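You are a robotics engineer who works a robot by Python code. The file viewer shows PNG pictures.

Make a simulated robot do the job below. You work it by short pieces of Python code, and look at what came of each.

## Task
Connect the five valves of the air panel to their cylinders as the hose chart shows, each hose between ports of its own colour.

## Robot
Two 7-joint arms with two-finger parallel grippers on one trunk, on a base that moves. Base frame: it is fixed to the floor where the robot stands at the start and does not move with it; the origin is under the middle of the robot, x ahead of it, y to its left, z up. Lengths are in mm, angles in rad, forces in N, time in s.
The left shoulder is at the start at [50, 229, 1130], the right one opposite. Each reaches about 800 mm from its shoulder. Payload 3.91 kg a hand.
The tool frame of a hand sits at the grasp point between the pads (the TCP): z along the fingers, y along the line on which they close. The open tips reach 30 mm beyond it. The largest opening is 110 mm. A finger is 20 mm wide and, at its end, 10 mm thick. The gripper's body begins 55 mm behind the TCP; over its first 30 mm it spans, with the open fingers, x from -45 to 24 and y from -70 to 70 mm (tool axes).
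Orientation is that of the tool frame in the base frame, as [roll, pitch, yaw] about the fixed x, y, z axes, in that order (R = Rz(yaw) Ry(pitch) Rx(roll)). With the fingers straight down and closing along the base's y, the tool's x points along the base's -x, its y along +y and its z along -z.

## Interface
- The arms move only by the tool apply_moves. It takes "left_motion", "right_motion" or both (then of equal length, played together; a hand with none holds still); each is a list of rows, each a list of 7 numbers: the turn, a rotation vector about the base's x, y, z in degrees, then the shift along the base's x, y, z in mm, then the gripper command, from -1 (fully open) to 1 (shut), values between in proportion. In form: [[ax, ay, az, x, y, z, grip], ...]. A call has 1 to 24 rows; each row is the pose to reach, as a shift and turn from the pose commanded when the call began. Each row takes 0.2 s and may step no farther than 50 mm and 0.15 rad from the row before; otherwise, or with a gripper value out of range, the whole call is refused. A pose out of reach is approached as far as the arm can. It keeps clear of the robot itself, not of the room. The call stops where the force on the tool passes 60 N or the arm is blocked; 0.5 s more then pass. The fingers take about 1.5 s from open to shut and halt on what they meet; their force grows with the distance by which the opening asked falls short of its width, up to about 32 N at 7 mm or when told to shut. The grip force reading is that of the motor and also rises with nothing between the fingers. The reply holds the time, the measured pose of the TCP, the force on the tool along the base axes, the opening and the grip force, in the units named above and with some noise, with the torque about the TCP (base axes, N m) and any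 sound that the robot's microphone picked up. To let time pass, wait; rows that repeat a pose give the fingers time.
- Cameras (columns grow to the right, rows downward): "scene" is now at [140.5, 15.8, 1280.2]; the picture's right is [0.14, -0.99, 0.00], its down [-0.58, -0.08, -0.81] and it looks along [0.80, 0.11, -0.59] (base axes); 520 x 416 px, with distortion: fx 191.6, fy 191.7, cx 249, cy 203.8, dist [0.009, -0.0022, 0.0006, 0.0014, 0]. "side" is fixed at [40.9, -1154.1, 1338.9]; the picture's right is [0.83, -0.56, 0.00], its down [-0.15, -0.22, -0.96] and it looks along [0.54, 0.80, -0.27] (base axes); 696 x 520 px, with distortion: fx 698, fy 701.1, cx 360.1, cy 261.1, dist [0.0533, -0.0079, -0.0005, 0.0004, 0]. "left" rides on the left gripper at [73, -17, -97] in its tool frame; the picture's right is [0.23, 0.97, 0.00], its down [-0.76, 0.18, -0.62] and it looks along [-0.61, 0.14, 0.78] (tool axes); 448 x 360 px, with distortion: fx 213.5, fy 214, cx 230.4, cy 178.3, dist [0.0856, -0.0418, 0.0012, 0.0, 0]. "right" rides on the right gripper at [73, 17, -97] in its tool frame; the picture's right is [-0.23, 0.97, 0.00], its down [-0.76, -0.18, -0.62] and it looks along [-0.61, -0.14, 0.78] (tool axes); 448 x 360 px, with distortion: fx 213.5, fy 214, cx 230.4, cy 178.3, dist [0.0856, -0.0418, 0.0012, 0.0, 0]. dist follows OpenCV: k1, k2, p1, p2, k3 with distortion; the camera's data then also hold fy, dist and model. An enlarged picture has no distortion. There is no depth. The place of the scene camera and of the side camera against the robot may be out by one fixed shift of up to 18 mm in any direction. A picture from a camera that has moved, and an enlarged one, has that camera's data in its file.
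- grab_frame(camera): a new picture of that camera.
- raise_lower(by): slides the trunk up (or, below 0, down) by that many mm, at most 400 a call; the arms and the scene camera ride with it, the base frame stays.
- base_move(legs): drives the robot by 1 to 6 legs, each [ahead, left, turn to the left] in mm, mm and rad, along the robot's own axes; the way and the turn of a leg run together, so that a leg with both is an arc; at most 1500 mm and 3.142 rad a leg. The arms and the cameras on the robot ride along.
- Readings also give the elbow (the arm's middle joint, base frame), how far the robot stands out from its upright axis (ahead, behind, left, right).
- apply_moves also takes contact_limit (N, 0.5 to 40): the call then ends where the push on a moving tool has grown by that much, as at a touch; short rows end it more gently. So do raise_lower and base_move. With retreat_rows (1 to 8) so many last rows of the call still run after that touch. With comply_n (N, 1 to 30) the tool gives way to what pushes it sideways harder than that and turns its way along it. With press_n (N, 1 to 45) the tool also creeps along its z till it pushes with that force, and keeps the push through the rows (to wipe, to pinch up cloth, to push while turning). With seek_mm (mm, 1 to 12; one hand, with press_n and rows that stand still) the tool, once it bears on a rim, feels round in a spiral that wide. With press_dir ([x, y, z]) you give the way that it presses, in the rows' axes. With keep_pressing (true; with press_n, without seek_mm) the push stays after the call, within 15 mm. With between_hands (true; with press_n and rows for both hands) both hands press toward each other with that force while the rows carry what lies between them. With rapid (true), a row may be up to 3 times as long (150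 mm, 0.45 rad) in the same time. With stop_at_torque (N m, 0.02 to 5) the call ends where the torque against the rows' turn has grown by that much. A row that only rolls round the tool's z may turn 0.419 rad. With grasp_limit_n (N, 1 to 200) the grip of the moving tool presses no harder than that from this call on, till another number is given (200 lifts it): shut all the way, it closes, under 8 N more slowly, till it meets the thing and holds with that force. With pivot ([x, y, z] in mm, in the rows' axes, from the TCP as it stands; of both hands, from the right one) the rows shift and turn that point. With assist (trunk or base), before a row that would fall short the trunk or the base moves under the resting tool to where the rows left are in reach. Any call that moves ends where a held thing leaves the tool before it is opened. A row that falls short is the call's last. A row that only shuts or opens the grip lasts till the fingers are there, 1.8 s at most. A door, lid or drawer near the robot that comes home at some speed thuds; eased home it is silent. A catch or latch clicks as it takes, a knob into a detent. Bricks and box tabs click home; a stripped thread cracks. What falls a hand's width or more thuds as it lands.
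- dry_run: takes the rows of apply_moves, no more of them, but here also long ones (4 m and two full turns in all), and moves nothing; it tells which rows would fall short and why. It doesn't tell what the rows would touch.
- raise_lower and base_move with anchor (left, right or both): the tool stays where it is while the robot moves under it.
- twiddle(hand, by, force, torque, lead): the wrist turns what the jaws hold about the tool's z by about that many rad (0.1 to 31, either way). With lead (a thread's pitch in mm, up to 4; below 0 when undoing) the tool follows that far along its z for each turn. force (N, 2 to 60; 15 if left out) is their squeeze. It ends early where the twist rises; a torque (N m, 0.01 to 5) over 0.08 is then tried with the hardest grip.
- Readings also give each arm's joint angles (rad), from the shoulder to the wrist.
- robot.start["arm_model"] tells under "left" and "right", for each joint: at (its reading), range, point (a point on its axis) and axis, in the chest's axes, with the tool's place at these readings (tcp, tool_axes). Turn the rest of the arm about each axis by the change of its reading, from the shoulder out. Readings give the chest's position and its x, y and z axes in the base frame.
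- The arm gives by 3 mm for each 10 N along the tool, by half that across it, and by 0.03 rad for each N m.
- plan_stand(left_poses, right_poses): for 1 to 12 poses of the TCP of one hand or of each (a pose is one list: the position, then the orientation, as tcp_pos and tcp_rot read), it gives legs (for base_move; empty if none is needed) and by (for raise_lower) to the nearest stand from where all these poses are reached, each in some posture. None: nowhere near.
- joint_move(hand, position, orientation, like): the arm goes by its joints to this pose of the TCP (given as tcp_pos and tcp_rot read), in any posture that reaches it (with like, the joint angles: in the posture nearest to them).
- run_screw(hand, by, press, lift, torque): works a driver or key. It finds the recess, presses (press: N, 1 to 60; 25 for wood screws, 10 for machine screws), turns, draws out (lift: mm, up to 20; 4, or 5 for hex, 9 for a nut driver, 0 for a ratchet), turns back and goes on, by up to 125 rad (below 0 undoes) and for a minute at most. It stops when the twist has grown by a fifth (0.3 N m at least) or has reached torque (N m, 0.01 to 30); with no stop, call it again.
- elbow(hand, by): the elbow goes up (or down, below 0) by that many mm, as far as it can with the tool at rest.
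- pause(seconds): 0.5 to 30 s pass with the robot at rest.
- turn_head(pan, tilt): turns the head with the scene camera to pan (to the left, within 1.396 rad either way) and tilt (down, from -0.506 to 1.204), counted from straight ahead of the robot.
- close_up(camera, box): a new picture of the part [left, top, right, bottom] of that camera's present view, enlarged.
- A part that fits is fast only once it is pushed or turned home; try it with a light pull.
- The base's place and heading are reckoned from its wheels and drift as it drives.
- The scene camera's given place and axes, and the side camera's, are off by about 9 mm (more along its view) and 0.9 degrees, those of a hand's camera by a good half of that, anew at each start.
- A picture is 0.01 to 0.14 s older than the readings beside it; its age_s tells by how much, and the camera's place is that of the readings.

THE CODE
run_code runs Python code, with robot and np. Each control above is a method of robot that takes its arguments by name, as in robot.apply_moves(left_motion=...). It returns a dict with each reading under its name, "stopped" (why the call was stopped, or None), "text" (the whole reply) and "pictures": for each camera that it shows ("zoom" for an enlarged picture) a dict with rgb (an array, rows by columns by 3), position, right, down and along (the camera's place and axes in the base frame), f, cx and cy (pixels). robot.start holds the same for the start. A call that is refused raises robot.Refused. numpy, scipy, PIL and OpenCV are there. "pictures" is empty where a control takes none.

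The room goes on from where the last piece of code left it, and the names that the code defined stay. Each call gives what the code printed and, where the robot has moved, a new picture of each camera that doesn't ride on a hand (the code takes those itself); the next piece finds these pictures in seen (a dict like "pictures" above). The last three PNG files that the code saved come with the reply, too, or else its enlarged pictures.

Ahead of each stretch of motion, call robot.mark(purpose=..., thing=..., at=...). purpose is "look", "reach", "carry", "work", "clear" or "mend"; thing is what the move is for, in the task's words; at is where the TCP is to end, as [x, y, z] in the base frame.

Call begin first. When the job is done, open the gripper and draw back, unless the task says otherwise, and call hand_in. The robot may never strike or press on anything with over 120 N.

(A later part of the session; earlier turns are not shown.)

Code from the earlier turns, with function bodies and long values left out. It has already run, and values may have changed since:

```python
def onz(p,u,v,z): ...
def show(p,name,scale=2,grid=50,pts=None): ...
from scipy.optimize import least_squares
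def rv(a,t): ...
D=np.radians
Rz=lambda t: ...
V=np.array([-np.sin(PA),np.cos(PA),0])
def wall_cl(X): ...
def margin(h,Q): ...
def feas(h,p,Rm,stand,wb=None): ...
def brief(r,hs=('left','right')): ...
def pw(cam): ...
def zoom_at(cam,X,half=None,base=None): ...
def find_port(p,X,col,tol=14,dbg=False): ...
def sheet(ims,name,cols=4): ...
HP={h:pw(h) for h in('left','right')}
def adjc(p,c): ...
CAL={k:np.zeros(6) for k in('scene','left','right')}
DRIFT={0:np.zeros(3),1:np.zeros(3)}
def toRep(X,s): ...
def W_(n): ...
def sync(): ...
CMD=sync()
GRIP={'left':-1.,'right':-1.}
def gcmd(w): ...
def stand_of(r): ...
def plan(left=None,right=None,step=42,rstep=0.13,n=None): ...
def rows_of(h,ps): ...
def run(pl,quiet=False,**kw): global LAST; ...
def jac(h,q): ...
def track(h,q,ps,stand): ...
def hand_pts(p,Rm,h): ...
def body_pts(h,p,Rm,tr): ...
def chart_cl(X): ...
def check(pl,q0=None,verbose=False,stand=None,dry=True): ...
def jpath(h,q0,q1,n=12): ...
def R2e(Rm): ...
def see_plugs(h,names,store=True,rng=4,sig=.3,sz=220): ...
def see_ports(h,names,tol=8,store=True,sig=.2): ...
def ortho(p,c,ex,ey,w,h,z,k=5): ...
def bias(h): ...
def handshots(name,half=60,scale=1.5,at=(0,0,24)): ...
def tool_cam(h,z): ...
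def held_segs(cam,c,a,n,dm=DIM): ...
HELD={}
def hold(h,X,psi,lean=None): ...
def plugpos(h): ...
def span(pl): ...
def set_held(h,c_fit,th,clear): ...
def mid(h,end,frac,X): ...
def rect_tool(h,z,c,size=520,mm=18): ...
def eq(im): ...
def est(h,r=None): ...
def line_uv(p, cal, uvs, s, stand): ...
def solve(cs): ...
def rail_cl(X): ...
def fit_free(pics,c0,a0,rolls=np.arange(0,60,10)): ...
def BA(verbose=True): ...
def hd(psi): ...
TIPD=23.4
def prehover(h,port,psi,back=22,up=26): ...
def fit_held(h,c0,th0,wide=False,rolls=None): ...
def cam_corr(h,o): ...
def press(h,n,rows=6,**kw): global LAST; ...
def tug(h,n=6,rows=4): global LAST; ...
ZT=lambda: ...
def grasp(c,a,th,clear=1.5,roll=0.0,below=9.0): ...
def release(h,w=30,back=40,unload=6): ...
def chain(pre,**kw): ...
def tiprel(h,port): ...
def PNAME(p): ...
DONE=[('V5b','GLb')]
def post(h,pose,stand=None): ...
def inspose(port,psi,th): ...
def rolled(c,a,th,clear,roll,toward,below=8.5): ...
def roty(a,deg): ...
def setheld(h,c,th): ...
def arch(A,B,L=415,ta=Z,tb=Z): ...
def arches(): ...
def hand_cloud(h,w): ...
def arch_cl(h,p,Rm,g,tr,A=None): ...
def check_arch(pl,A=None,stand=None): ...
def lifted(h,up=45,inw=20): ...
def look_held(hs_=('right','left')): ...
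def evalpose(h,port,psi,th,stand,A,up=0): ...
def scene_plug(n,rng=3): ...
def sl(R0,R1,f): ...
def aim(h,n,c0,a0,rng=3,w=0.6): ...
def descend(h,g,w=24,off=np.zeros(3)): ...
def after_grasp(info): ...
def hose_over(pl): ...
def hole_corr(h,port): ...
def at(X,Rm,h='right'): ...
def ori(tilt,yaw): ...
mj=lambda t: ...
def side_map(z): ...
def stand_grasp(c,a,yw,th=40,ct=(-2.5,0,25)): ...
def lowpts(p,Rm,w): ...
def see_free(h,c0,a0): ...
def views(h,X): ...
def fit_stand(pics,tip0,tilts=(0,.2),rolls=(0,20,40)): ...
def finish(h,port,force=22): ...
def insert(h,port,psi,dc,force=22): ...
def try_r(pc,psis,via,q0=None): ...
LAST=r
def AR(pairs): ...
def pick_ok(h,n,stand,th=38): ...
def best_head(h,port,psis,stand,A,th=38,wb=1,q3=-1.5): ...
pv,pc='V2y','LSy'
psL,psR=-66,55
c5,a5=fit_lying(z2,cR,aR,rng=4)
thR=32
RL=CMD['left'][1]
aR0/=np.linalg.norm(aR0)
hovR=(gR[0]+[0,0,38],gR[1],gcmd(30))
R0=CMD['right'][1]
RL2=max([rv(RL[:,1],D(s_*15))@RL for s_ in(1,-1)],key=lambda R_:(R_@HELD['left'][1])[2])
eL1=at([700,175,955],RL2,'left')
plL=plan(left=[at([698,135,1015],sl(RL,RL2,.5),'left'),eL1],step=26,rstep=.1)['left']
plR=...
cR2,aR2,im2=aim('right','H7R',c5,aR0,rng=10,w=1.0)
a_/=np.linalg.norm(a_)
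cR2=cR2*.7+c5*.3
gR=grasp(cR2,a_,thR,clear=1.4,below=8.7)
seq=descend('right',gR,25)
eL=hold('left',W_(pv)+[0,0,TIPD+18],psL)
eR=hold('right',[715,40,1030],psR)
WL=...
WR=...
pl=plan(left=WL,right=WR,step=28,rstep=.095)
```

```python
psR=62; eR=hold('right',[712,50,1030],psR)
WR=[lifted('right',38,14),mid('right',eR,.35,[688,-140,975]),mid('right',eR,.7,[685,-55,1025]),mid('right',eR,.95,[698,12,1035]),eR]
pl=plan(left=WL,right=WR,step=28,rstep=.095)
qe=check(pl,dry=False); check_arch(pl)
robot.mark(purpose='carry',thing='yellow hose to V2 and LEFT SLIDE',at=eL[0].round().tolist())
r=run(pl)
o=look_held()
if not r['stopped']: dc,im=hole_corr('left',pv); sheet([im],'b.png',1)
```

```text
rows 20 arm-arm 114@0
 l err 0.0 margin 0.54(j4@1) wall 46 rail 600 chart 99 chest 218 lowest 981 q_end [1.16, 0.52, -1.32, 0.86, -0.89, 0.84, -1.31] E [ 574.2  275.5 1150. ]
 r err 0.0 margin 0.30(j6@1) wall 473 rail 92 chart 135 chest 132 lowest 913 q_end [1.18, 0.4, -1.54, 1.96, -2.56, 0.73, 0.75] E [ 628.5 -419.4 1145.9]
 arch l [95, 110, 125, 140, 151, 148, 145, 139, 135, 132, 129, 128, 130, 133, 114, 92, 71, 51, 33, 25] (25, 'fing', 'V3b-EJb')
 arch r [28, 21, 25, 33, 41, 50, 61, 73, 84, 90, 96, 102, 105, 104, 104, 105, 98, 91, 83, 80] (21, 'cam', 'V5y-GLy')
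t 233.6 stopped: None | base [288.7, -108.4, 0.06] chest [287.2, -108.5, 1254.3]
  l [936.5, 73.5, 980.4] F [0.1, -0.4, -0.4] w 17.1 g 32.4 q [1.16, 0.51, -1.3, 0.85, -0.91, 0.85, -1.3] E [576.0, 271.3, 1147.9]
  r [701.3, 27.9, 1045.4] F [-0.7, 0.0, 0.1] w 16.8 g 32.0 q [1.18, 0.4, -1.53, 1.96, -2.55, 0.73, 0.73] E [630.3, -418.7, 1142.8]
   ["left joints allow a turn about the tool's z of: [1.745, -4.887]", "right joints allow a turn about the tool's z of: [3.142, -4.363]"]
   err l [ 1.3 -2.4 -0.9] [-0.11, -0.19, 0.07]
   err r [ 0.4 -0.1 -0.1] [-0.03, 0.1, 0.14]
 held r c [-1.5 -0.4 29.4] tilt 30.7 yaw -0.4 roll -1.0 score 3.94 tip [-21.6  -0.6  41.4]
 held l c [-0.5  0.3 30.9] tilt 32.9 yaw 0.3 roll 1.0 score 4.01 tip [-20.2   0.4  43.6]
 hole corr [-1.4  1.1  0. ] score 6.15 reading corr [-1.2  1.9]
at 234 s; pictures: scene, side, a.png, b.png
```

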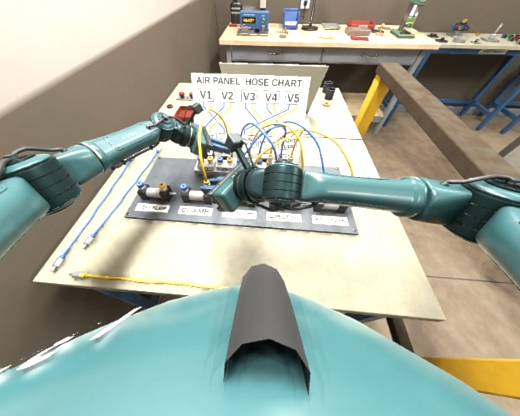

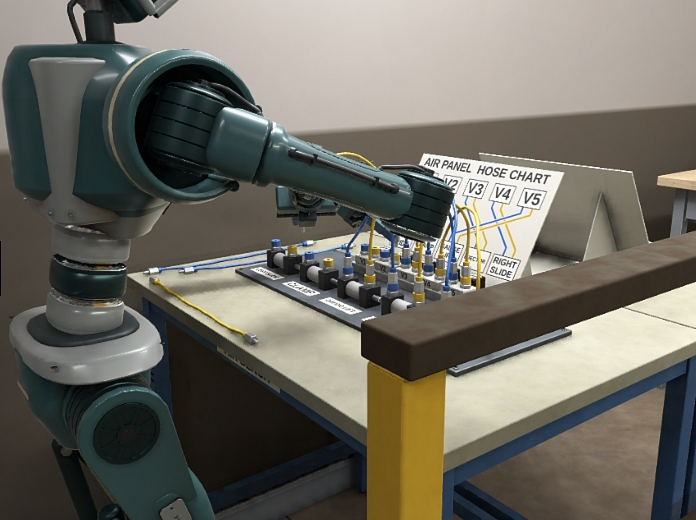

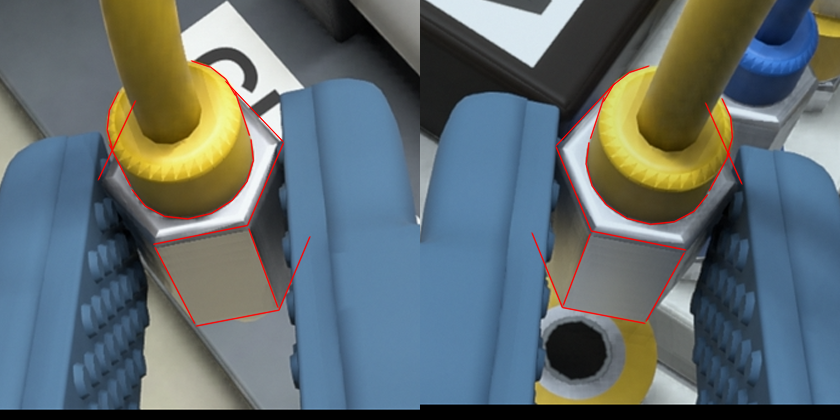

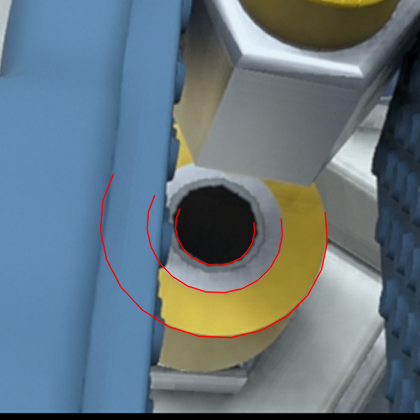

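```python
setheld('left',(0.1,29.9),33.0); setheld('right',(-1.3,29.0),30.9)
ok=insert('left',pv,psL,dc); print(ok)
print(DRIFT)
```

```text
t 235.5 stopped: stopped in row 6 (left hand): the force on the tool changed by as much as was asked; the commanded pose now lies on the row's line, as far along as the tool got | base [288.7, -108.4, 0.06] chest [287.6, -108.4, 1254.1]
  l [935.3, 75.5, 957.5] F [0.4, -1.0, -4.2] w 17.1 g 32.3 q [1.12, 0.48, -1.28, 0.79, -0.9, 0.85, -1.36] E [571.0, 268.0, 1133.0]
   ["left joints allow a turn about the tool's z of: [1.745, -4.712]", "stopped in row 6 (left hand): the force on the tool changed by as much as was asked; the commanded pose now lies on the row's line, as far along as the tool got"]
   err l [ 0.8 -0.6  3.4] [-0.39, -0.17, 0.11]
 tip rel [-0.2  0.2 -6. ]
t 237.1 stopped: None | base [288.7, -108.3, 0.06] chest [284.2, -106.5, 1253.9]
  l [936.3, 74.3, 950.6] F [-3.7, 2.0, 19.4] w 17.1 g 32.1 q [1.1, 0.45, -1.25, 0.73, -0.87, 0.87, -1.43] E [574.6, 257.8, 1124.0]
   ["left joints allow a turn about the tool's z of: [1.571, -4.712]", 'heard: snap']
 tip rel [  1.7  -2.3 -12.7]
t 238.1 stopped: None | base [288.8, -108.4, 0.06] chest [289.1, -107.3, 1254.3]
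  l [935.8, 73.5, 950.3] F [3.0, -1.5, -7.0] w 17.1 g 32.0 q [1.11, 0.47, -1.27, 0.78, -0.9, 0.85, -1.37] E [574.7, 261.9, 1130.4]
   ["left joints allow a turn about the tool's z of: [1.571, -4.712]"]
   rose 0.5
 tip rel [  0.4  -1.4 -12.9]
True
{0: array([ 1.9, -0.2,  0. ]), 1: array([0., 0., 0.])}
at 238 s; pictures: scene, side
```

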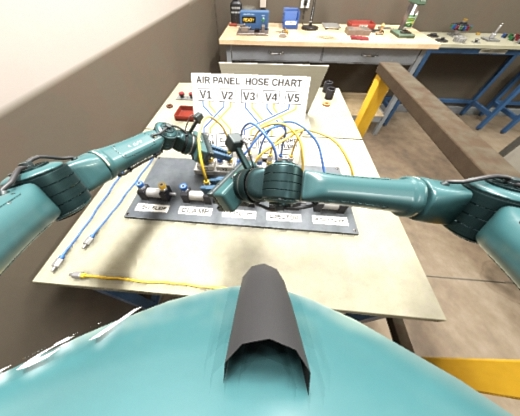

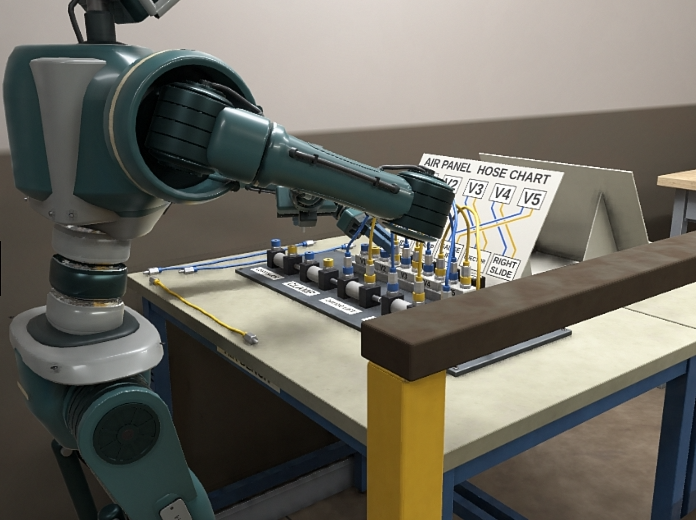

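```python
def ride(pose,s0,s1):
    Rr=Rz(s1[2]-s0[2]); return (Rr@(pose[0]-[s0[0],s0[1],s0[3]])+[s1[0],s1[1],s1[3]],Rr@pose[1])+tuple(pose[2:])
def arc_end(s0,ahead,left,turn,f=1.0):
    d=Rz(s0[2]+turn*f/2)@np.array([ahead,left,0.])*f*np.sinc(turn*f/2/np.pi); return (s0[0]+d[0],s0[1]+d[1],s0[2]+turn*f,s0[3])
class Virt:
    def __init__(s,cmd,grip,q,stand): s.a=(cmd,grip,q,stand)
    def __enter__(s):
        global LAST
        s.k=(dict(CMD),dict(GRIP),LAST); cmd,grip,q,st=s.a; CMD.update({h:v[:2] for h,v in cmd.items()}); GRIP.update(grip); L=dict(LAST)
        for h in q: L[h+'_joint angles']=list(q[h])
        L['chest position']=[st[0],st[1],st[3]]; L['chest axes']=Rz(st[2]).T.tolist(); LAST=L
    def __exit__(s,*a):
        global LAST
        CMD.update(s.k[0]); GRIP.update(s.k[1]); LAST=s.k[2]
cN,aN,im=scene_plug('H9N'); sheet([im],'a.png',1)
thN=36; gN=grasp(cN,aN,thN,clear=1.6,below=8.5); hovN=(gN[0]+[0,0,35],gN[1],gcmd(30))
pre,out=release('left',w=28,unload=3); R0=CMD['left'][1]
park=(np.array([715,290,1035.]),sl(R0,gN[1],.55),gcmd(30))
WL=[out,(np.array([875,165,1005.]),sl(R0,gN[1],.12),gcmd(28)),(np.array([800,245,1030.]),sl(R0,gN[1],.33),gcmd(30)),park]
pl=chain({'left':pre},left=WL,step=36,rstep=.115); qe=check(pl,verbose=False); check_arch(pl)
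s0=stand_of(LAST); leg=(74,0,.11)
for f in(.5,1):
    s1=arc_end(s0,*leg,f); cm={'left':ride(park,s0,s1),'right':ride((*CMD['right'],1.0),s0,s1)}
    with Virt(cm,{'left':gcmd(30)},qe,s1):
        one={h:[cm[h]] for h in cm}; print(np.round(s1,2).tolist(),cm['left'][0],cm['right'][0]); check(one,dry=False); check_arch(one)
        if f==1:
            for psi in(45,55,62):
                e2=hold('right',W_(pc)+[0,0,TIPD+18],psi); print(psi)
                p2=plan(left=[(hovN[0]+[25,-12,55],sl(CMD['left'][1],gN[1],.75),gcmd(30)),hovN,(*gN,1)],right=[hold('right',[782,205,1005],psi),e2,hold('right',W_(pc)+[0,0,10],psi)],step=25); check(p2,dry=False); check_arch(p2)
```

```text
scene H9N [-0.1  0.2  0. ] -0.6
rows 15 arm-arm 133@4
 l err 0.1 margin 0.60(j6@14) wall 36 rail 599 chart 82 chest 206 lowest 948 q_end [1.56, 1.23, -1.66, 1.62, -1.34, 1.41, -0.19] E [ 431.6  416.2 1250.7]
 dry: every row is in reach
 arch l [27, 27, 27, 33, 60, 93, 115, 128, 147, 168, 187, 205, 224, 241, 248] (27, 'fing', 'V3b-EJb')
[325.96, -104.11, 0.11, 1254.3] [ 729.4  316.  1035. ] [ 730.9   54.  1046. ]
rows 1 arm-arm 203@0
 l err 0.0 margin 0.60(j6@0) wall 26 rail 779 chart 135 chest 320 lowest 1067 q_end [1.56, 1.23, -1.66, 1.62, -1.34, 1.41, -0.19] E [ 439.4  426.5 1250.7]
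 r err 0.0 margin 0.31(j5@0) wall 449 rail 121 chart 135 chest 143 lowest 1044 q_end [1.16, 0.4, -1.51, 1.97, -2.55, 0.75, 0.72] E [ 680.8 -397.  1137.9]
 arch l [267] (267, 'fing', 'V5b-GLb')
 arch r [58] (58, 'body', 'V5b-GLb')
[362.58, -98.9, 0.17, 1254.3] [ 742.3  342.8 1035. ] [ 758.2   81.2 1046. ]
rows 1 arm-arm 203@0
 l err 0.0 margin 0.60(j6@0) wall 16 rail 785 chart 135 chest 320 lowest 1067 q_end [1.56, 1.23, -1.66, 1.62, -1.34, 1.41, -0.19] E [ 446.7  437.1 1250.7]
 r err 0.0 margin 0.31(j5@0) wall 423 rail 142 chart 135 chest 143 lowest 1044 q_end [1.16, 0.4, -1.51, 1.97, -2.55, 0.75, 0.72] E [ 733.  -371.8 1137.9]
 arch l [289] (289, 'fing', 'V5b-GLb')
 arch r [24] (24, 'body', 'V5b-GLb')
45
rows 11 arm-arm 120@8
 l err 0.0 margin 0.32(j6@6) wall 12 rail 777 chart 135 chest 303 lowest 893 q_end [1.31, 1.08, -1.93, 1.38, -1.53, 1.59, 0.09] E [ 480.9  422.6 1205.5]
 r err 3.3 margin 0.00(j2@10) wall 284 rail 151 chart 135 chest 114 lowest 948 q_end [1.53, -0.4, -2.26, 1.28, -2.81, 0.79, 1.99] E [ 702.6 -136.7 1228.9]
 arch l [295, 306, 314, 322, 328, 334, 337, 338, 336, 336, 335] (295, 'fing', 'V5b-GLb')
 arch r [25, 34, 45, 59, 73, 88, 96, 102, 102, 99, 98] (25, 'body', 'V5b-GLb')
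55
rows 11 arm-arm 131@10
 l err 0.0 margin 0.32(j6@6) wall 12 rail 777 chart 135 chest 303 lowest 893 q_end [1.31, 1.08, -1.93, 1.38, -1.53, 1.59, 0.09] E [ 480.9  422.6 1205.5]
 r err 40.4 margin 0.00(j5@10) wall 285 rail 150 chart 135 chest 118 lowest 948 q_end [1.28, -0.1, -1.98, 1.29, -2.86, 0.71, 1.59] E [ 729.6 -219.8 1158.1]
 arch l [295, 306, 314, 322, 328, 334, 337, 338, 336, 336, 335] (295, 'fing', 'V5b-GLb')
 arch r [24, 31, 41, 51, 61, 71, 77, 83, 83, 80, 40] (24, 'body', 'V5b-GLb')
62
rows 11 arm-arm 131@10
 l err 0.0 margin 0.32(j6@6) wall 12 rail 777 chart 135 chest 303 lowest 893 q_end [1.31, 1.08, -1.93, 1.38, -1.53, 1.59, 0.09] E [ 480.9  422.6 1205.5]
 r err 0.3 margin 0.04(j5@10) wall 286 rail 150 chart 135 chest 87 lowest 948 q_end [0.91, -0.1, -1.45, 1.29, -2.82, 0.63, 0.68] E [ 682.2 -226.7 1067.9]
 arch l [295, 306, 314, 322, 328, 334, 337, 338, 336, 336, 335] (295, 'fing', 'V5b-GLb')
 arch r [23, 28, 36, 44, 51, 59, 66, 70, 64, 60, 59] (23, 'body', 'V5b-GLb')
at 238 s; pictures: scene, side, a.png
```

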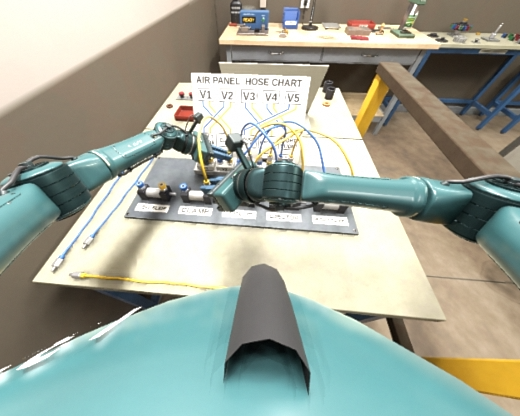

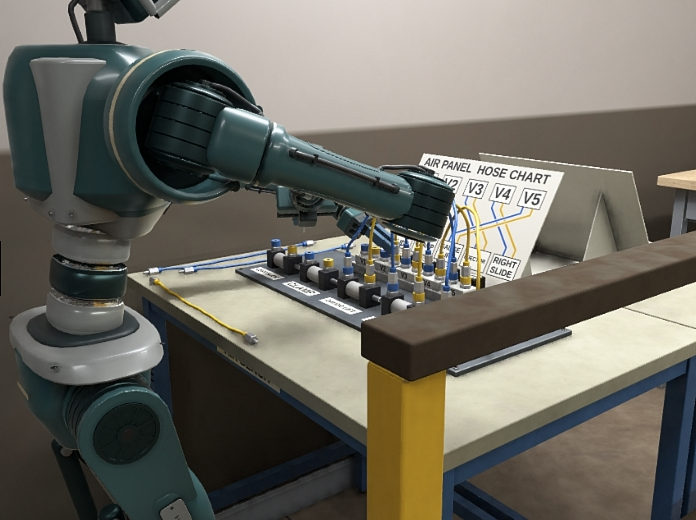

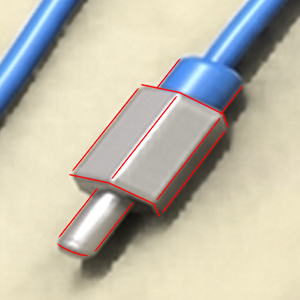

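```python
A0=arches(); A1=AR([('V2y','LSy')]); A2=AR([('V2y','LSy'),('V2b','LSb')]); A3=AR([('V2y','LSy'),('V2b','LSb'),('V1y','CLy')])
def chest_cl(h,p,Rm,q,E,st):
    X=np.array([E,(E+p-190*Rm[:,2])/2]); Xb=(X-[st[0],st[1],st[3]])@Rz(st[2]); return (np.linalg.norm(np.maximum(np.abs(Xb-[20,0,-30])-[130,130,150],0),axis=1)-[65,45]).min()
def scan(h,port,psis,st,A,th,wb):
    out=[]
    for psi in psis:
        p,Rm=inspose(port,psi,th); Q,E=feas(h,p,Rm,st,wb)
        if len(Q): k=Q[:,2]<.3; Q=Q[k];E=E[k]
        if len(Q)==0: continue
        m=margin(h,Q).min(1); i=np.argmax(m); cl=arch_cl(h,p,Rm,.5,(0,0,E[i],p-190*Rm[:,2]),A); out.append(f'{psi}:m{m[i]:.2f}/c{cl[0]}/z{E[i][2]:.0f}')
    return ' '.join(out)
for st_ in[(362,-99,.17,1254),(362,-97,.28,1254),(362,-95,.4,1254),(362,-95,.5,1254)]:
    print(st_)
    for port,A_,psis in(('LSy',A0,range(20,91,10)),('LSb',A1,range(10,51,10)),('CLy',A2,range(0,51,10)),('CLb',A3,range(0,51,10))):
        for wb in(1,-1): print('  ',port,wb,scan('right',port,psis,st_,A_,30,wb))
```

```text
(362, -99, 0.17, 1254)
   LSy 1 70:m0.31/c37/z1054 80:m0.35/c7/z1106 90:m0.32/c-19/z1113
   LSy -1 30:m0.07/c126/z1076 40:m0.17/c108/z1078 50:m0.25/c87/z1084 60:m0.31/c63/z1091 70:m0.34/c36/z1099 80:m0.28/c8/z1178 90:m0.32/c-19/z1113
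   LSb 1 
   LSb -1 
   CLy 1 0:m0.12/c41/z1020 10:m0.15/c37/z1207 20:m0.22/c34/z972 30:m0.13/c24/z957
   CLy -1 0:m0.24/c41/z1054 10:m0.35/c37/z1042 20:m0.46/c34/z1045 30:m0.56/c24/z1052 40:m0.65/c11/z1061 50:m0.71/c2/z1087
   CLb 1 10:m0.09/c40/z1030 20:m0.11/c36/z1016 30:m0.07/c24/z1234
   CLb -1 10:m0.10/c40/z1058 20:m0.21/c36/z1057 30:m0.32/c24/z1061 40:m0.41/c13/z1067 50:m0.48/c5/z1075
(362, -97, 0.28, 1254)
   LSy 1 20:m0.06/c143/z1042 30:m0.10/c129/z1021 40:m0.07/c108/z1231 70:m0.21/c36/z1033 80:m0.50/c4/z1100 90:m0.48/c-22/z1120
   LSy -1 20:m0.08/c119/z1078 30:m0.19/c101/z1079 40:m0.29/c90/z1071 50:m0.38/c77/z1077 60:m0.44/c59/z1084 70:m0.48/c32/z1092 80:m0.47/c4/z1154 90:m0.47/c-22/z1144
   LSb 1 
   LSb -1 50:m0.11/c1/z1092
   CLy 1 0:m0.19/c41/z1194 10:m0.33/c37/z974 20:m0.33/c34/z956 30:m0.17/c24/z951
   CLy -1 0:m0.28/c41/z1011 10:m0.42/c37/z998 20:m0.54/c34/z1011 30:m0.67/c24/z1059 40:m0.63/c11/z1136 50:m0.62/c2/z1148
   CLb 1 0:m0.08/c40/z1037 10:m0.16/c40/z1020 20:m0.13/c36/z1208 30:m0.11/c24/z988
   CLb -1 0:m0.10/c40/z1075 10:m0.22/c40/z1061 20:m0.33/c36/z1062 30:m0.43/c24/z1067 40:m0.52/c13/z1059 50:m0.61/c5/z1068
(362, -95, 0.4, 1254)
   LSy 1 20:m0.17/c134/z1023 30:m0.14/c112/z1224 40:m0.11/c109/z1260 70:m0.13/c36/z1003 80:m0.51/c4/z1043 90:m0.66/c-25/z1116
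   LSy -1 20:m0.22/c85/z1082 30:m0.33/c75/z1072 40:m0.43/c59/z1077 50:m0.52/c50/z1084 60:m0.59/c44/z1092 70:m0.64/c28/z1101 80:m0.64/c1/z1153 90:m0.47/c-21/z1015
   LSb 1 40:m0.06/c11/z1193 50:m0.07/c1/z1226
   LSb -1 30:m0.06/c24/z1100 40:m0.17/c11/z1091 50:m0.27/c1/z1095
   CLy 1 0:m0.34/c41/z971 10:m0.40/c37/z960 20:m0.34/c34/z953 30:m0.18/c24/z954
   CLy -1 0:m0.34/c41/z971 10:m0.45/c37/z972 20:m0.57/c34/z972 30:m0.57/c24/z1152 40:m0.53/c11/z1164 50:m0.52/c2/z1159
   CLb 1 0:m0.19/c40/z1017 10:m0.20/c40/z1197 20:m0.27/c36/z981 30:m0.25/c24/z962 40:m0.09/c13/z954
   CLb -1 0:m0.23/c40/z1056 10:m0.34/c40/z1041 20:m0.45/c36/z1068 30:m0.56/c24/z1059 40:m0.65/c13/z1066 50:m0.73/c5/z1108
(362, -95, 0.5, 1254)
   LSy 1 20:m0.20/c120/z1012 30:m0.19/c109/z1236 40:m0.12/c109/z1272 70:m0.08/c37/z985 80:m0.43/c4/z1022 90:m0.80/c-28/z1125
   LSy -1 20:m0.33/c65/z1074 30:m0.44/c51/z1077 40:m0.54/c37/z1083 50:m0.63/c29/z1091 60:m0.71/c26/z1100 70:m0.76/c18/z1109 80:m0.78/c-2/z1149 90:m0.58/c-26/z1184
   LSb 1 30:m0.12/c24/z1033 40:m0.13/c11/z1219 50:m0.09/c1/z1261
   LSb -1 20:m0.06/c37/z1104 30:m0.19/c24/z1093 40:m0.30/c11/z1095 50:m0.39/c1/z1101
   CLy 1 0:m0.35/c41/z959 10:m0.45/c37/z954 20:m0.35/c34/z953 30:m0.20/c24/z955
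   CLy -1 0:m0.35/c41/z959 10:m0.46/c37/z959 20:m0.57/c34/z959 30:m0.50/c24/z1160 40:m0.46/c11/z1172 50:m0.45/c2/z1185
   CLb 1 0:m0.25/c40/z1007 10:m0.33/c40/z984 20:m0.36/c36/z967 30:m0.32/c24/z953 40:m0.10/c13/z951
   CLb -1 0:m0.25/c40/z1007 10:m0.36/c40/z1000 20:m0.49/c36/z997 30:m0.62/c24/z1010 40:m0.68/c13/z1140 50:m0.65/c5/z1151
at 238 s; pictures: none, as the robot has not moved
```

```python
for leg in((74,0,.11),(76,-8,.13),(76,-14,.11)):
    s1=arc_end(s0,*leg); cm={'left':ride(park,s0,s1),'right':ride((*CMD['right'],1.0),s0,s1)}; print(np.round(s1,2).tolist())
    with Virt(cm,{'left':gcmd(30)},qe,s1):
        for psi in(68,72,76):
            e2=hold('right',W_(pc)+[0,0,TIPD+18],psi); print(psi)
            p2=plan(right=[hold('right',[772,200,1005],psi),e2,hold('right',W_(pc)+[0,0,10],psi)],step=25); check(p2,dry=False); check_arch(p2)
        Q,E=feas('left',*gN,s1,1); k=Q[:,2]<.3; print(np.c_[Q,E,wall_cl(E)-65][k].round(2)[::2].tolist())
```

```text
[362.58, -98.9, 0.17, 1254.3]
68
rows 9 arm-arm 85@6
 r err 0.0 margin 0.22(j5@8) wall 286 rail 152 chart 135 chest 108 lowest 948 q_end [1.02, -0.07, -1.57, 1.27, -2.64, 0.5, 0.63] E [ 702.6 -231.2 1094.1]
 arch r [24, 32, 41, 47, 55, 62, 51, 44, 42] (24, 'body', 'V5b-GLb')
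72
rows 9 arm-arm 86@6
 r err 0.0 margin 0.31(j5@0) wall 287 rail 151 chart 135 chest 117 lowest 948 q_end [1.09, -0.06, -1.63, 1.24, -2.49, 0.41, 0.54] E [ 712.  -231.8 1109.6]
 arch r [23, 31, 38, 42, 52, 52, 41, 33, 30] (23, 'body', 'V5b-GLb')
76
rows 9 arm-arm 86@6
 r err 0.0 margin 0.32(j5@0) wall 287 rail 151 chart 135 chest 125 lowest 948 q_end [1.15, -0.06, -1.71, 1.21, -2.28, 0.32, 0.4] E [ 720.2 -230.  1126.7]
 arch r [23, 29, 34, 38, 51, 42, 31, 22, 19] (19, 'fore', 'V5b-GLb')
[[0.62, 1.03, -0.91, 1.38, -1.95, 1.93, 0.03, 439.52, 408.09, 1121.32, 44.28], [0.82, 1.08, -1.22, 1.38, -1.81, 1.82, 0.07, 449.85, 417.43, 1149.28, 35.57], [1.06, 1.1, -1.56, 1.38, -1.67, 1.71, 0.08, 463.36, 422.35, 1177.0, 31.45], [1.29, 1.09, -1.91, 1.38, -1.54, 1.6, 0.09, 479.65, 422.73, 1203.64, 32.05], [1.49, 1.03, -2.22, 1.38, -1.4, 1.49, 0.08, 498.22, 418.53, 1228.4, 37.37], [1.63, 0.96, -2.47, 1.38, -1.27, 1.38, 0.05, 518.51, 409.89, 1250.52, 47.22]]
[365.45, -105.85, 0.19, 1254.3]
68
rows 9 arm-arm 88@6
 r err 0.0 margin 0.20(j5@8) wall 286 rail 152 chart 135 chest 107 lowest 948 q_end [1.01, -0.07, -1.55, 1.27, -2.67, 0.51, 0.64] E [ 706.7 -232.  1091.7]
 arch r [23, 32, 41, 47, 56, 61, 50, 43, 41] (23, 'body', 'V5b-GLb')
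72
rows 9 arm-arm 88@6
 r err 0.0 margin 0.31(j5@0) wall 287 rail 152 chart 135 chest 116 lowest 948 q_end [1.08, -0.06, -1.62, 1.24, -2.52, 0.43, 0.56] E [ 716.4 -232.8 1107.1]
 arch r [23, 31, 38, 42, 52, 51, 40, 32, 30] (23, 'body', 'V5b-GLb')
76
rows 9 arm-arm 89@6
 r err 0.0 margin 0.32(j5@0) wall 287 rail 151 chart 135 chest 124 lowest 948 q_end [1.14, -0.06, -1.69, 1.21, -2.32, 0.34, 0.43] E [ 724.6 -231.4 1123.5]
 arch r [22, 30, 34, 39, 51, 41, 30, 21, 18] (18, 'fore', 'V5b-GLb')
[[0.66, 1.01, -0.94, 1.36, -1.96, 1.93, 0.0, 439.38, 400.74, 1121.0, 51.63], [0.84, 1.06, -1.24, 1.36, -1.82, 1.83, 0.04, 449.22, 410.01, 1148.47, 42.94], [1.07, 1.08, -1.57, 1.36, -1.68, 1.72, 0.06, 462.24, 415.01, 1175.73, 38.73], [1.29, 1.06, -1.9, 1.36, -1.54, 1.61, 0.06, 478.04, 415.56, 1201.96, 39.12], [1.48, 1.01, -2.2, 1.36, -1.41, 1.5, 0.05, 496.13, 411.67, 1226.35, 44.1], [1.62, 0.94, -2.46, 1.36, -1.27, 1.39, 0.03, 515.98, 403.43, 1248.17, 53.52]]
[366.16, -112.57, 0.17, 1254.3]
68
rows 10 arm-arm 73@7
 r err 0.0 margin 0.22(j5@9) wall 286 rail 138 chart 135 chest 102 lowest 948 q_end [1.03, -0.12, -1.57, 1.21, -2.64, 0.49, 0.63] E [ 702.2 -230.9 1095.9]
 arch r [21, 22, 32, 41, 48, 58, 61, 51, 44, 42] (21, 'body', 'V5b-GLb')
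72
rows 10 arm-arm 73@7
 r err 0.0 margin 0.29(j2@9) wall 287 rail 138 chart 135 chest 111 lowest 948 q_end [1.09, -0.11, -1.63, 1.19, -2.48, 0.41, 0.53] E [ 711.  -231.6 1110.3]
 arch r [21, 21, 30, 37, 43, 54, 51, 40, 33, 30] (21, 'body', 'V5b-GLb')
76
rows 10 arm-arm 73@7
 r err 0.0 margin 0.29(j2@9) wall 287 rail 138 chart 135 chest 119 lowest 948 q_end [1.15, -0.11, -1.71, 1.16, -2.27, 0.32, 0.39] E [ 719.1 -229.8 1127. ]
 arch r [20, 21, 28, 32, 40, 51, 40, 30, 22, 19] (19, 'fore', 'V5b-GLb')
[[0.63, 1.05, -0.92, 1.36, -1.95, 1.92, -0.01, 440.72, 396.8, 1125.13, 55.64], [0.83, 1.1, -1.23, 1.36, -1.81, 1.81, 0.03, 450.89, 405.65, 1152.62, 47.41], [1.07, 1.12, -1.58, 1.36, -1.67, 1.7, 0.04, 464.26, 410.24, 1179.78, 43.62], [1.3, 1.1, -1.93, 1.36, -1.53, 1.59, 0.05, 480.44, 410.43, 1205.78, 44.39], [1.5, 1.04, -2.24, 1.36, -1.4, 1.48, 0.04, 498.92, 406.23, 1229.83, 49.71], [1.64, 0.97, -2.5, 1.36, -1.26, 1.37, 0.01, 519.15, 397.75, 1251.19, 59.4]]
at 238 s; pictures: none, as the robot has not moved
```

```python
leg=(76,-10,.11)
park=(np.array([735,305,1010.]),sl(R0,gN[1],.72),gcmd(30))
WL=[out,(np.array([880,160,1005.]),sl(R0,gN[1],.15),gcmd(28)),(np.array([815,245,1025.]),sl(R0,gN[1],.42),gcmd(30)),park]
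psR=68; wR=hold('right',[705,80,1030],psR-5)
pl=chain({'left':pre},left=WL,right=[wR],step=36,rstep=.115); qe=check(pl); check_arch(pl)
for f in(.5,1):
    s1=arc_end(s0,*leg,f); cm={'left':ride(park,s0,s1),'right':ride(wR,s0,s1)}
    with Virt(cm,{'left':gcmd(30)},qe,s1):
        one={h:[cm[h]] for h in cm}; print(np.round(s1,2).tolist(),cm['left'][0],cm['right'][0]); check(one,dry=False); check_arch(one)
        if f==1:
            psi=72; e2=hold('right',W_(pc)+[0,0,TIPD+18],psi)
            p2=plan(left=[(hovN[0]+[35,-8,45],sl(CMD['left'][1],gN[1],.9),gcmd(30)),hovN],right=[hold('right',[775,205,1000],psi),e2],step=25); check(p2,dry=False); check_arch(p2)
```

```text
rows 18 arm-arm 130@5
 l err 0.1 margin 0.44(j6@17) wall 69 rail 599 chart 82 chest 206 lowest 948 q_end [1.59, 1.01, -1.8, 1.35, -1.34, 1.57, -0.08] E [ 491.6  386.8 1253.5]
 r err 0.0 margin 0.28(j5@17) wall 443 rail 105 chart 135 chest 139 lowest 1043 q_end [1.14, 0.31, -1.5, 1.91, -2.58, 0.76, 0.72] E [ 630.5 -392.  1128.9]
 dry: every row is in reach
 arch l [27, 27, 27, 33, 58, 86, 112, 121, 133, 148, 164, 179, 194, 208, 223, 231, 237, 239] (27, 'fing', 'V3b-EJb')
 arch r [80, 80, 80, 80, 81, 82, 83, 84, 85, 87, 88, 89, 90, 91, 92, 93, 93, 93] (80, 'fing', 'V5b-GLb')
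[327.38, -109.0, 0.11, 1254.3] [ 749.9  327.2 1010. ] [ 723.9   78.2 1046. ]
rows 1 arm-arm 170@0
 l err 0.0 margin 0.44(j6@0) wall 61 rail 764 chart 135 chest 296 lowest 1045 q_end [1.59, 1.01, -1.8, 1.35, -1.34, 1.57, -0.08] E [ 502.4  395.5 1253.5]
 r err 0.0 margin 0.28(j5@0) wall 424 rail 140 chart 135 chest 139 lowest 1043 q_end [1.14, 0.31, -1.5, 1.91, -2.58, 0.76, 0.72] E [ 683.7 -374.5 1128.5]
 arch l [258] (258, 'body', 'V5b-GLb')
 arch r [59] (59, 'body', 'V5b-GLb')
[365.71, -108.6, 0.17, 1254.3] [ 763.6  350.2 1010. ] [ 751.4  100.1 1046. ]
rows 1 arm-arm 170@0
 l err 0.0 margin 0.44(j6@0) wall 52 rail 767 chart 135 chest 296 lowest 1045 q_end [1.59, 1.01, -1.8, 1.35, -1.34, 1.57, -0.08] E [ 512.7  404.8 1253.5]
 r err 0.0 margin 0.28(j5@0) wall 404 rail 157 chart 135 chest 139 lowest 1043 q_end [1.14, 0.31, -1.5, 1.91, -2.58, 0.76, 0.72] E [ 736.1 -354.1 1128.5]
 arch l [280] (280, 'body', 'V5b-GLb')
 arch r [31] (31, 'body', 'V5b-GLb')
rows 9 arm-arm 134@8
 l err 0.0 margin 0.28(j6@5) wall 34 rail 768 chart 135 chest 297 lowest 928 q_end [1.45, 1.14, -2.02, 1.45, -1.5, 1.64, 0.08] E [ 472.8  419.8 1228.5]
 r err 0.0 margin 0.28(j5@0) wall 287 rail 163 chart 135 chest 121 lowest 979 q_end [1.13, -0.08, -1.6, 1.28, -2.45, 0.48, 0.54] E [ 720.2 -235.8 1122.9]
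 arch l [284, 294, 304, 314, 322, 326, 331, 335, 337] (284, 'body', 'V5b-GLb')
 arch r [33, 37, 39, 41, 45, 52, 50, 42, 40] (33, 'body', 'V5b-GLb')
at 238 s; pictures: scene, side
```

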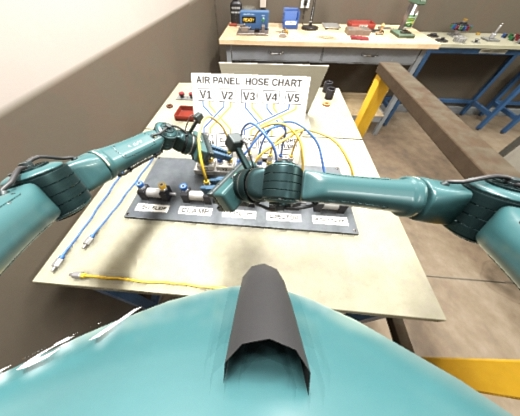

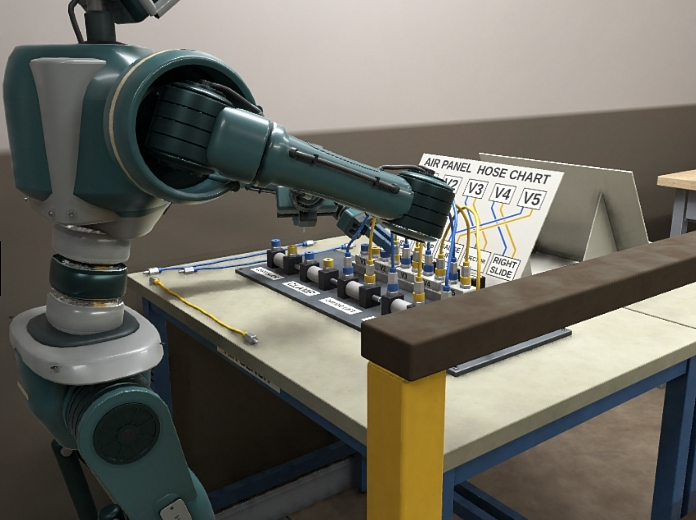

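```python
robot.mark(purpose='clear',thing='yellow plug in V2',at=park[0].round().tolist())
r=run(pl)
print('wall',wall_cl(np.array(r['left_elbow']))-65)
if not r['stopped'] and r['right_gripper_width']>10:
    robot.mark(purpose='carry',thing='yellow hose to LEFT SLIDE',at=ride(wR,s0,arc_end(s0,*leg))[0].round().tolist())
    r=robot.base_move(legs=[list(map(float,leg))]); LAST=r; sync(); brief(r)
    for h in('left','right'): CMD[h]=est(h)
    STAND=2; DRIFT[2]=np.zeros(3)
    sheet([HP['left']['rgb'],HP['right']['rgb']],'a.png',2)
```

```text
t 242.4 stopped: None | base [288.7, -108.4, 0.06] chest [289.1, -106.5, 1249.0]
  l [734.7, 305.3, 1013.5] F [0.6, -0.6, 0.2] w 29.9 g 0.0 q [1.61, 1.01, -1.8, 1.35, -1.34, 1.58, -0.08] E [491.2, 388.2, 1250.5]
  r [695.8, 57.6, 1046.5] F [-0.1, 0.1, -0.5] w 16.8 g 32.3 q [1.18, 0.31, -1.52, 1.91, -2.56, 0.76, 0.74] E [631.0, -391.3, 1134.0]
   ["left joints allow a turn about the tool's z of: [2.793, -3.142]", "right joints allow a turn about the tool's z of: [2.793, -4.538]"]
   err l [0.2 0.1 3.1] [-0.17, 0.06, -0.14]
   err r [ 1.3 -0.8  1.4] [-0.19, 0.06, 0.15]
wall 67.27199999999999
t 243.7 stopped: None | base [364.4, -108.4, 0.171] chest [364.7, -109.0, 1249.2]
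  l [761.5, 350.3, 1012.9] F [-0.2, 0.9, -0.1] w 29.9 g 0.2 q [1.61, 1.01, -1.8, 1.35, -1.34, 1.58, -0.08] E [506.9, 404.4, 1249.6]
  r [751.8, 101.0, 1044.9] F [-0.8, -0.8, -0.6] w 16.8 g 32.2 q [1.18, 0.31, -1.52, 1.91, -2.56, 0.76, 0.74] E [741.6, -352.8, 1131.8]
at 244 s; pictures: scene, side, a.png
```

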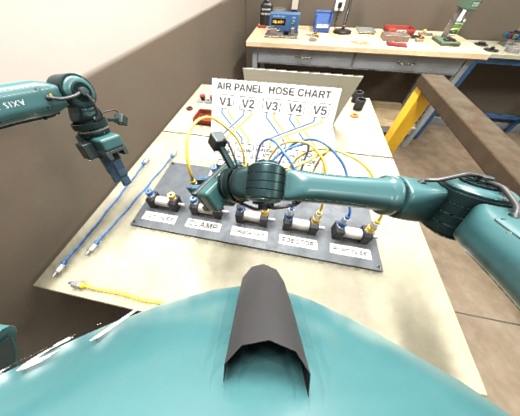

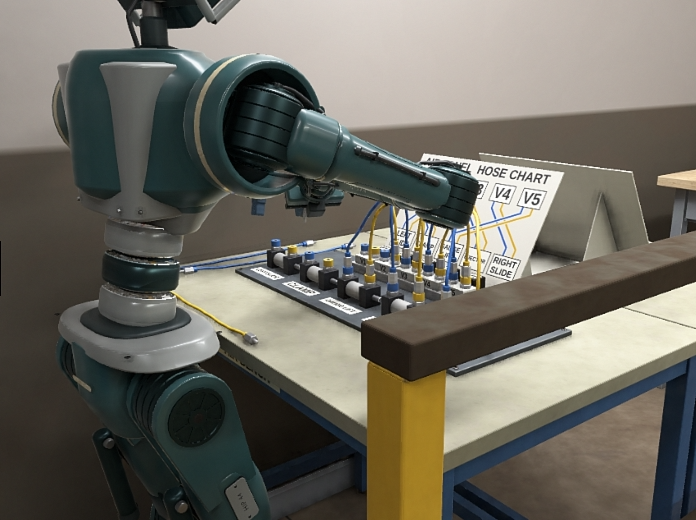

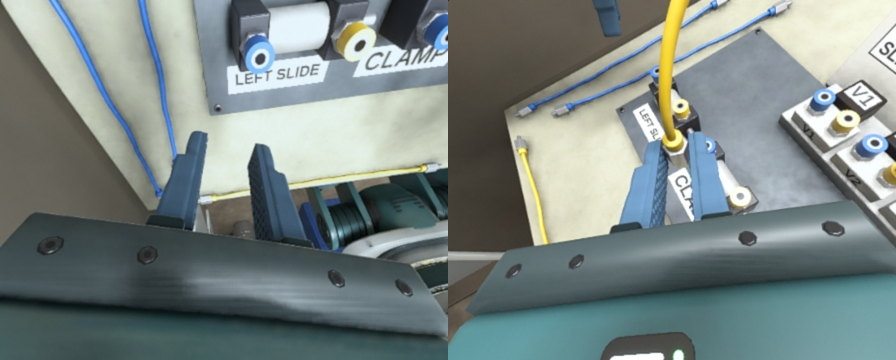

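```python
def reloc(portsL,portsR,portsS,plugsS):
    obs=[]
    for h,ns in(('left',portsL),('right',portsR)):
        if ns:
            for n_,X in see_ports(h,ns,store=False).items(): obs.append((n_,X,1.0))
    S2=pw('scene'); base=adjc(S2,CAL['scene'])
    for n_ in portsS:
        X=W_(n_); zc=adjc(zoom_at('scene',X,base=base),CAL['scene']); uv=find_port(zc,X,n_[-1],tol=8)
        if uv is not None: Y=onz(zc,*uv,X[2]); obs.append((n_,Y,1.0)); print(' scene',n_,(Y-X)[:2])
    for n_ in plugsS:
        c_,a__,_=scene_plug(n_,rng=6); obs.append((n_,c_,1.0))
    def res(d):
        DRIFT[STAND]=d; return np.r_[np.concatenate([(W_(n_)-X)[:2]/sg for n_,X,sg in obs]),d/[8,8,.01]]
    s=least_squares(res,DRIFT[STAND].copy(),loss='soft_l1',x_scale=[1,1,.003]); DRIFT[STAND]=s.x
    print('drift',s.x[:2],np.degrees(s.x[2]).round(2),[(n_,(X-W_(n_))[:2].round(1).tolist()) for n_,X,sg in obs])
reloc(['LSb','LSy'],['V1b','V1y','V2b','LSy','CLy'],['LSb','LSy'],['H9N','H10N','H1L'])
```

```text
l ports {'LSb': [1.1, 0.8], 'LSy': [1.1, 0.4]}
  r ports {'V1b': [1.1, 2.0], 'V1y': [1.2, 1.8], 'V2b': [1.2, 1.7], 'LSy': [0.5, 1.8]}
 scene LSb [-0.1  0.4]
 scene LSy [0.1 0.4]
 scene H9N [-0.3  0.2  0. ] -0.0
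 scene H10N [-0.5  0.1  0. ] 0.2
 scene H1L [-0.3 -0.3  0. ] 0.5
drift [-1.6 -0.5] -0.25 [('LSb', [0.8, -0.1]), ('LSy', [0.5, -0.6]), ('V1b', [0.2, 0.4]), ('V1y', [0.1, 0.1]), ('V2b', [-0.0, 0.0]), ('LSy', [-0.1, 0.9]), ('LSb', [-0.3, -0.6]), ('LSy', [-0.5, -0.5]), ('H9N', [-0.1, 0.1]), ('H10N', [-0.1, 0.3]), ('H1L', [-0.3, 0.1])]
at 244 s; pictures: 884_zoom.png, 886_zoom.png, 888_zoom.png
```

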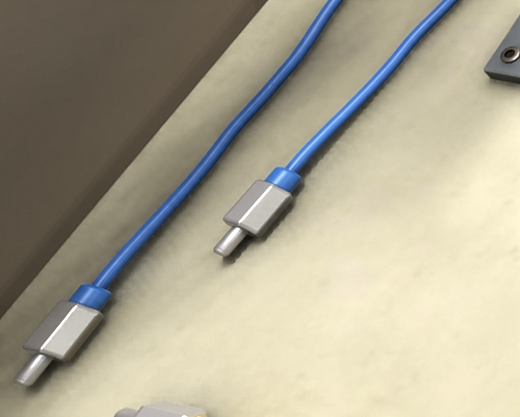

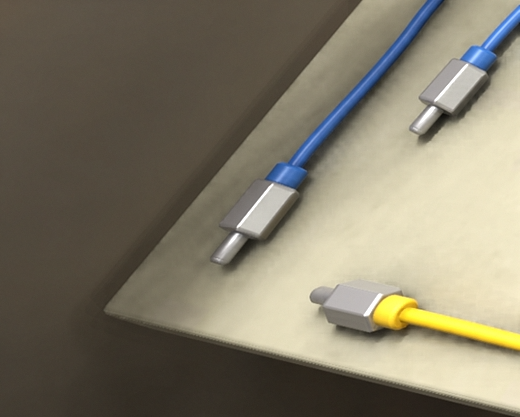

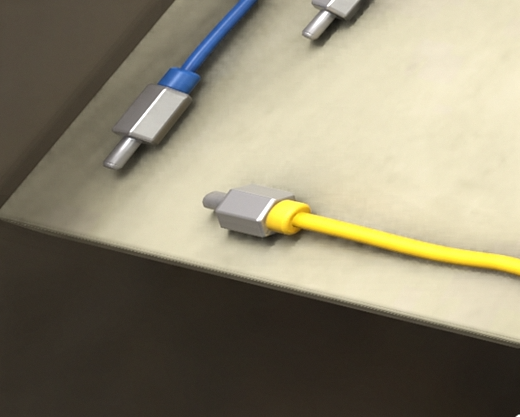

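```python
cN,aN,im=scene_plug('H9N'); thN=36; gN=grasp(cN,aN,thN,clear=1.6,below=8.5); hovN=(gN[0]+[0,0,35],gN[1],gcmd(30))
psR=72; eR=hold('right',W_(pc)+[0,0,TIPD+18],psR)
pl=plan(left=[(hovN[0]+[45,-10,45],sl(CMD['left'][1],gN[1],.9),gcmd(30)),hovN],right=[hold('right',[777,205,1000],psR),eR],step=25); check(pl); check_arch(pl)
robot.mark(purpose='carry',thing='yellow hose to LEFT SLIDE; left hand to the next blue hose',at=eR[0].round().tolist())
r=run(pl); print('wall',wall_cl(np.array(r['left_elbow']))-65)
o=look_held(('right',)); dc,im=hole_corr('right',pc); sheet([im],'b.png',1)
```

```text
scene H9N [-0.1  0.1  0. ] -0.0
rows 9 arm-arm 133@5
 l err 0.0 margin 0.28(j6@5) wall 34 rail 767 chart 135 chest 297 lowest 928 q_end [1.47, 1.14, -2.03, 1.44, -1.49, 1.65, 0.08] E [ 470.8  419.7 1225.7]
 r err 0.0 margin 0.30(j5@0) wall 287 rail 165 chart 135 chest 125 lowest 979 q_end [1.16, -0.08, -1.62, 1.28, -2.44, 0.47, 0.56] E [ 722.9 -234.7 1125. ]
 dry: every row is in reach
 arch l [285, 294, 303, 312, 320, 324, 330, 335, 337] (285, 'body', 'V5b-GLb')
 arch r [33, 36, 39, 40, 44, 52, 50, 43, 40] (33, 'body', 'V5b-GLb')
t 246.1 stopped: None | base [364.9, -108.5, 0.171] chest [363.4, -108.5, 1248.7]
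  l [615.2, 409.3, 914.2] F [-0.1, 0.2, -0.5] w 29.9 g 0.1 q [1.43, 1.14, -1.98, 1.44, -1.51, 1.66, 0.08] E [464.7, 420.8, 1221.9]
  r [783.5, 221.2, 983.3] F [0.2, 0.1, -0.8] w 16.8 g 31.4 q [1.15, -0.08, -1.61, 1.28, -2.46, 0.48, 0.56] E [720.5, -236.7, 1122.1]
   ["left joints allow a turn about the tool's z of: [2.967, -2.793]", "right joints allow a turn about the tool's z of: [2.443, -4.538]"]
   err l [-0.3  1.6 -1.6] [0.01, -0.02, -0.07]
   err r [-0.8  0.4  0.9] [-0.01, -0.18, -0.15]
wall 33.08199999999994
 held r c [-1.4 -0.4 29.3] tilt 30.7 yaw -0.4 roll -1.0 score 4.18 tip [-21.5  -0.6  41.2]
 hole corr [ 0.1 -0.5  0. ] score 5.01 reading corr [ 0.9 -0.9]
at 246 s; pictures: scene, side, a.png, b.png
```

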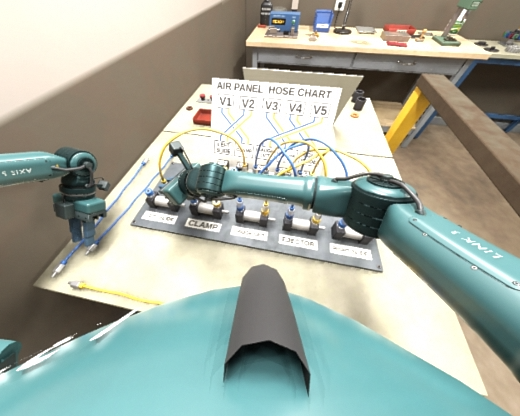

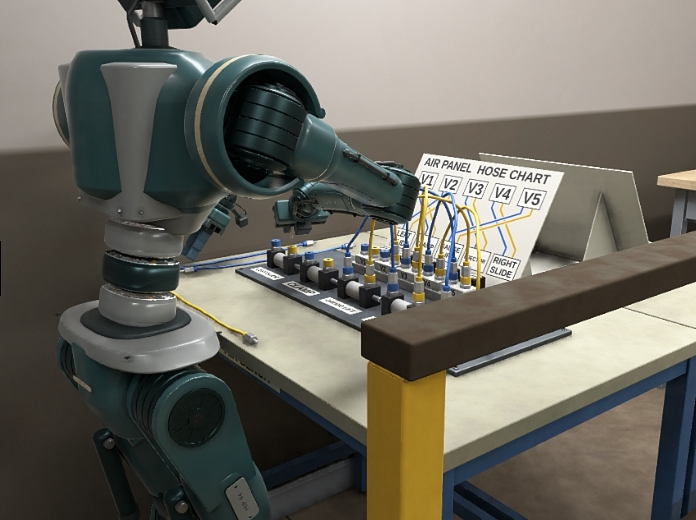

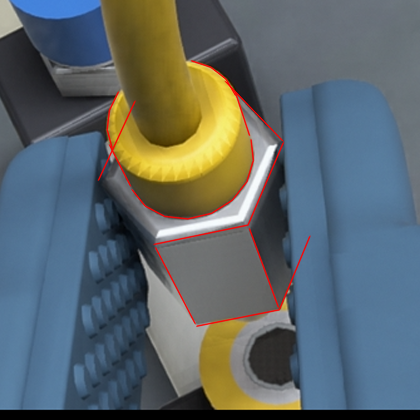

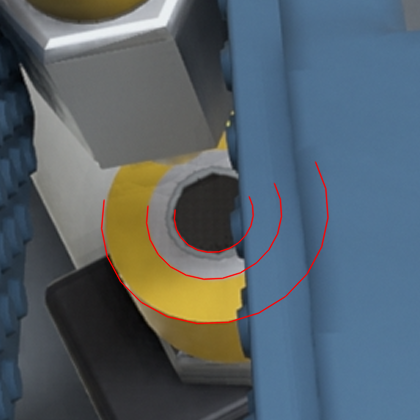

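```python
ok=insert('right',pc,psR,dc); print(ok)
if ok: DONE.append((pv,pc))
```

```text
t 248.2 stopped: stopped in row 6 (right hand): the force on the tool changed by as much as was asked; the commanded pose now lies on the row's line, as far along as the tool got | base [364.8, -108.4, 0.171] chest [363.4, -108.6, 1248.6]
  r [784.8, 219.6, 959.6] F [0.1, -0.3, 0.4] w 16.8 g 32.0 q [1.1, -0.09, -1.61, 1.23, -2.48, 0.44, 0.54] E [714.5, -232.5, 1106.9]
   ["right joints allow a turn about the tool's z of: [2.269, -4.363]", "stopped in row 6 (right hand): the force on the tool changed by as much as was asked; the commanded pose now lies on the row's line, as far along as the tool got"]
   err r [0.5 0.4 5.5] [0.5, -0.02, -0.19]
 tip rel [ 0.7  0.2 -3.7]
t 250.2 stopped: None | base [364.8, -108.5, 0.171] chest [361.7, -111.1, 1248.4]
  r [783.8, 218.6, 949.8] F [0.5, -4.6, 21.5] w 16.8 g 32.0 q [1.07, -0.09, -1.61, 1.2, -2.51, 0.4, 0.53] E [709.3, -231.4, 1102.0]
   ["right joints allow a turn about the tool's z of: [2.269, -4.363]", 'heard: snap']
 tip rel [ -0.3  -0.5 -13.5]
t 251.1 stopped: None | base [364.8, -108.4, 0.171] chest [364.4, -107.7, 1247.9]
  r [783.6, 221.0, 950.3] F [3.2, 4.2, -8.7] w 16.8 g 32.2 q [1.09, -0.09, -1.61, 1.22, -2.48, 0.44, 0.52] E [713.4, -229.7, 1101.8]
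   ["right joints allow a turn about the tool's z of: [2.269, -4.363]"]
   rose 1.1
 tip rel [ -0.6   0.4 -13.2]
True
at 251 s; pictures: scene, side
```

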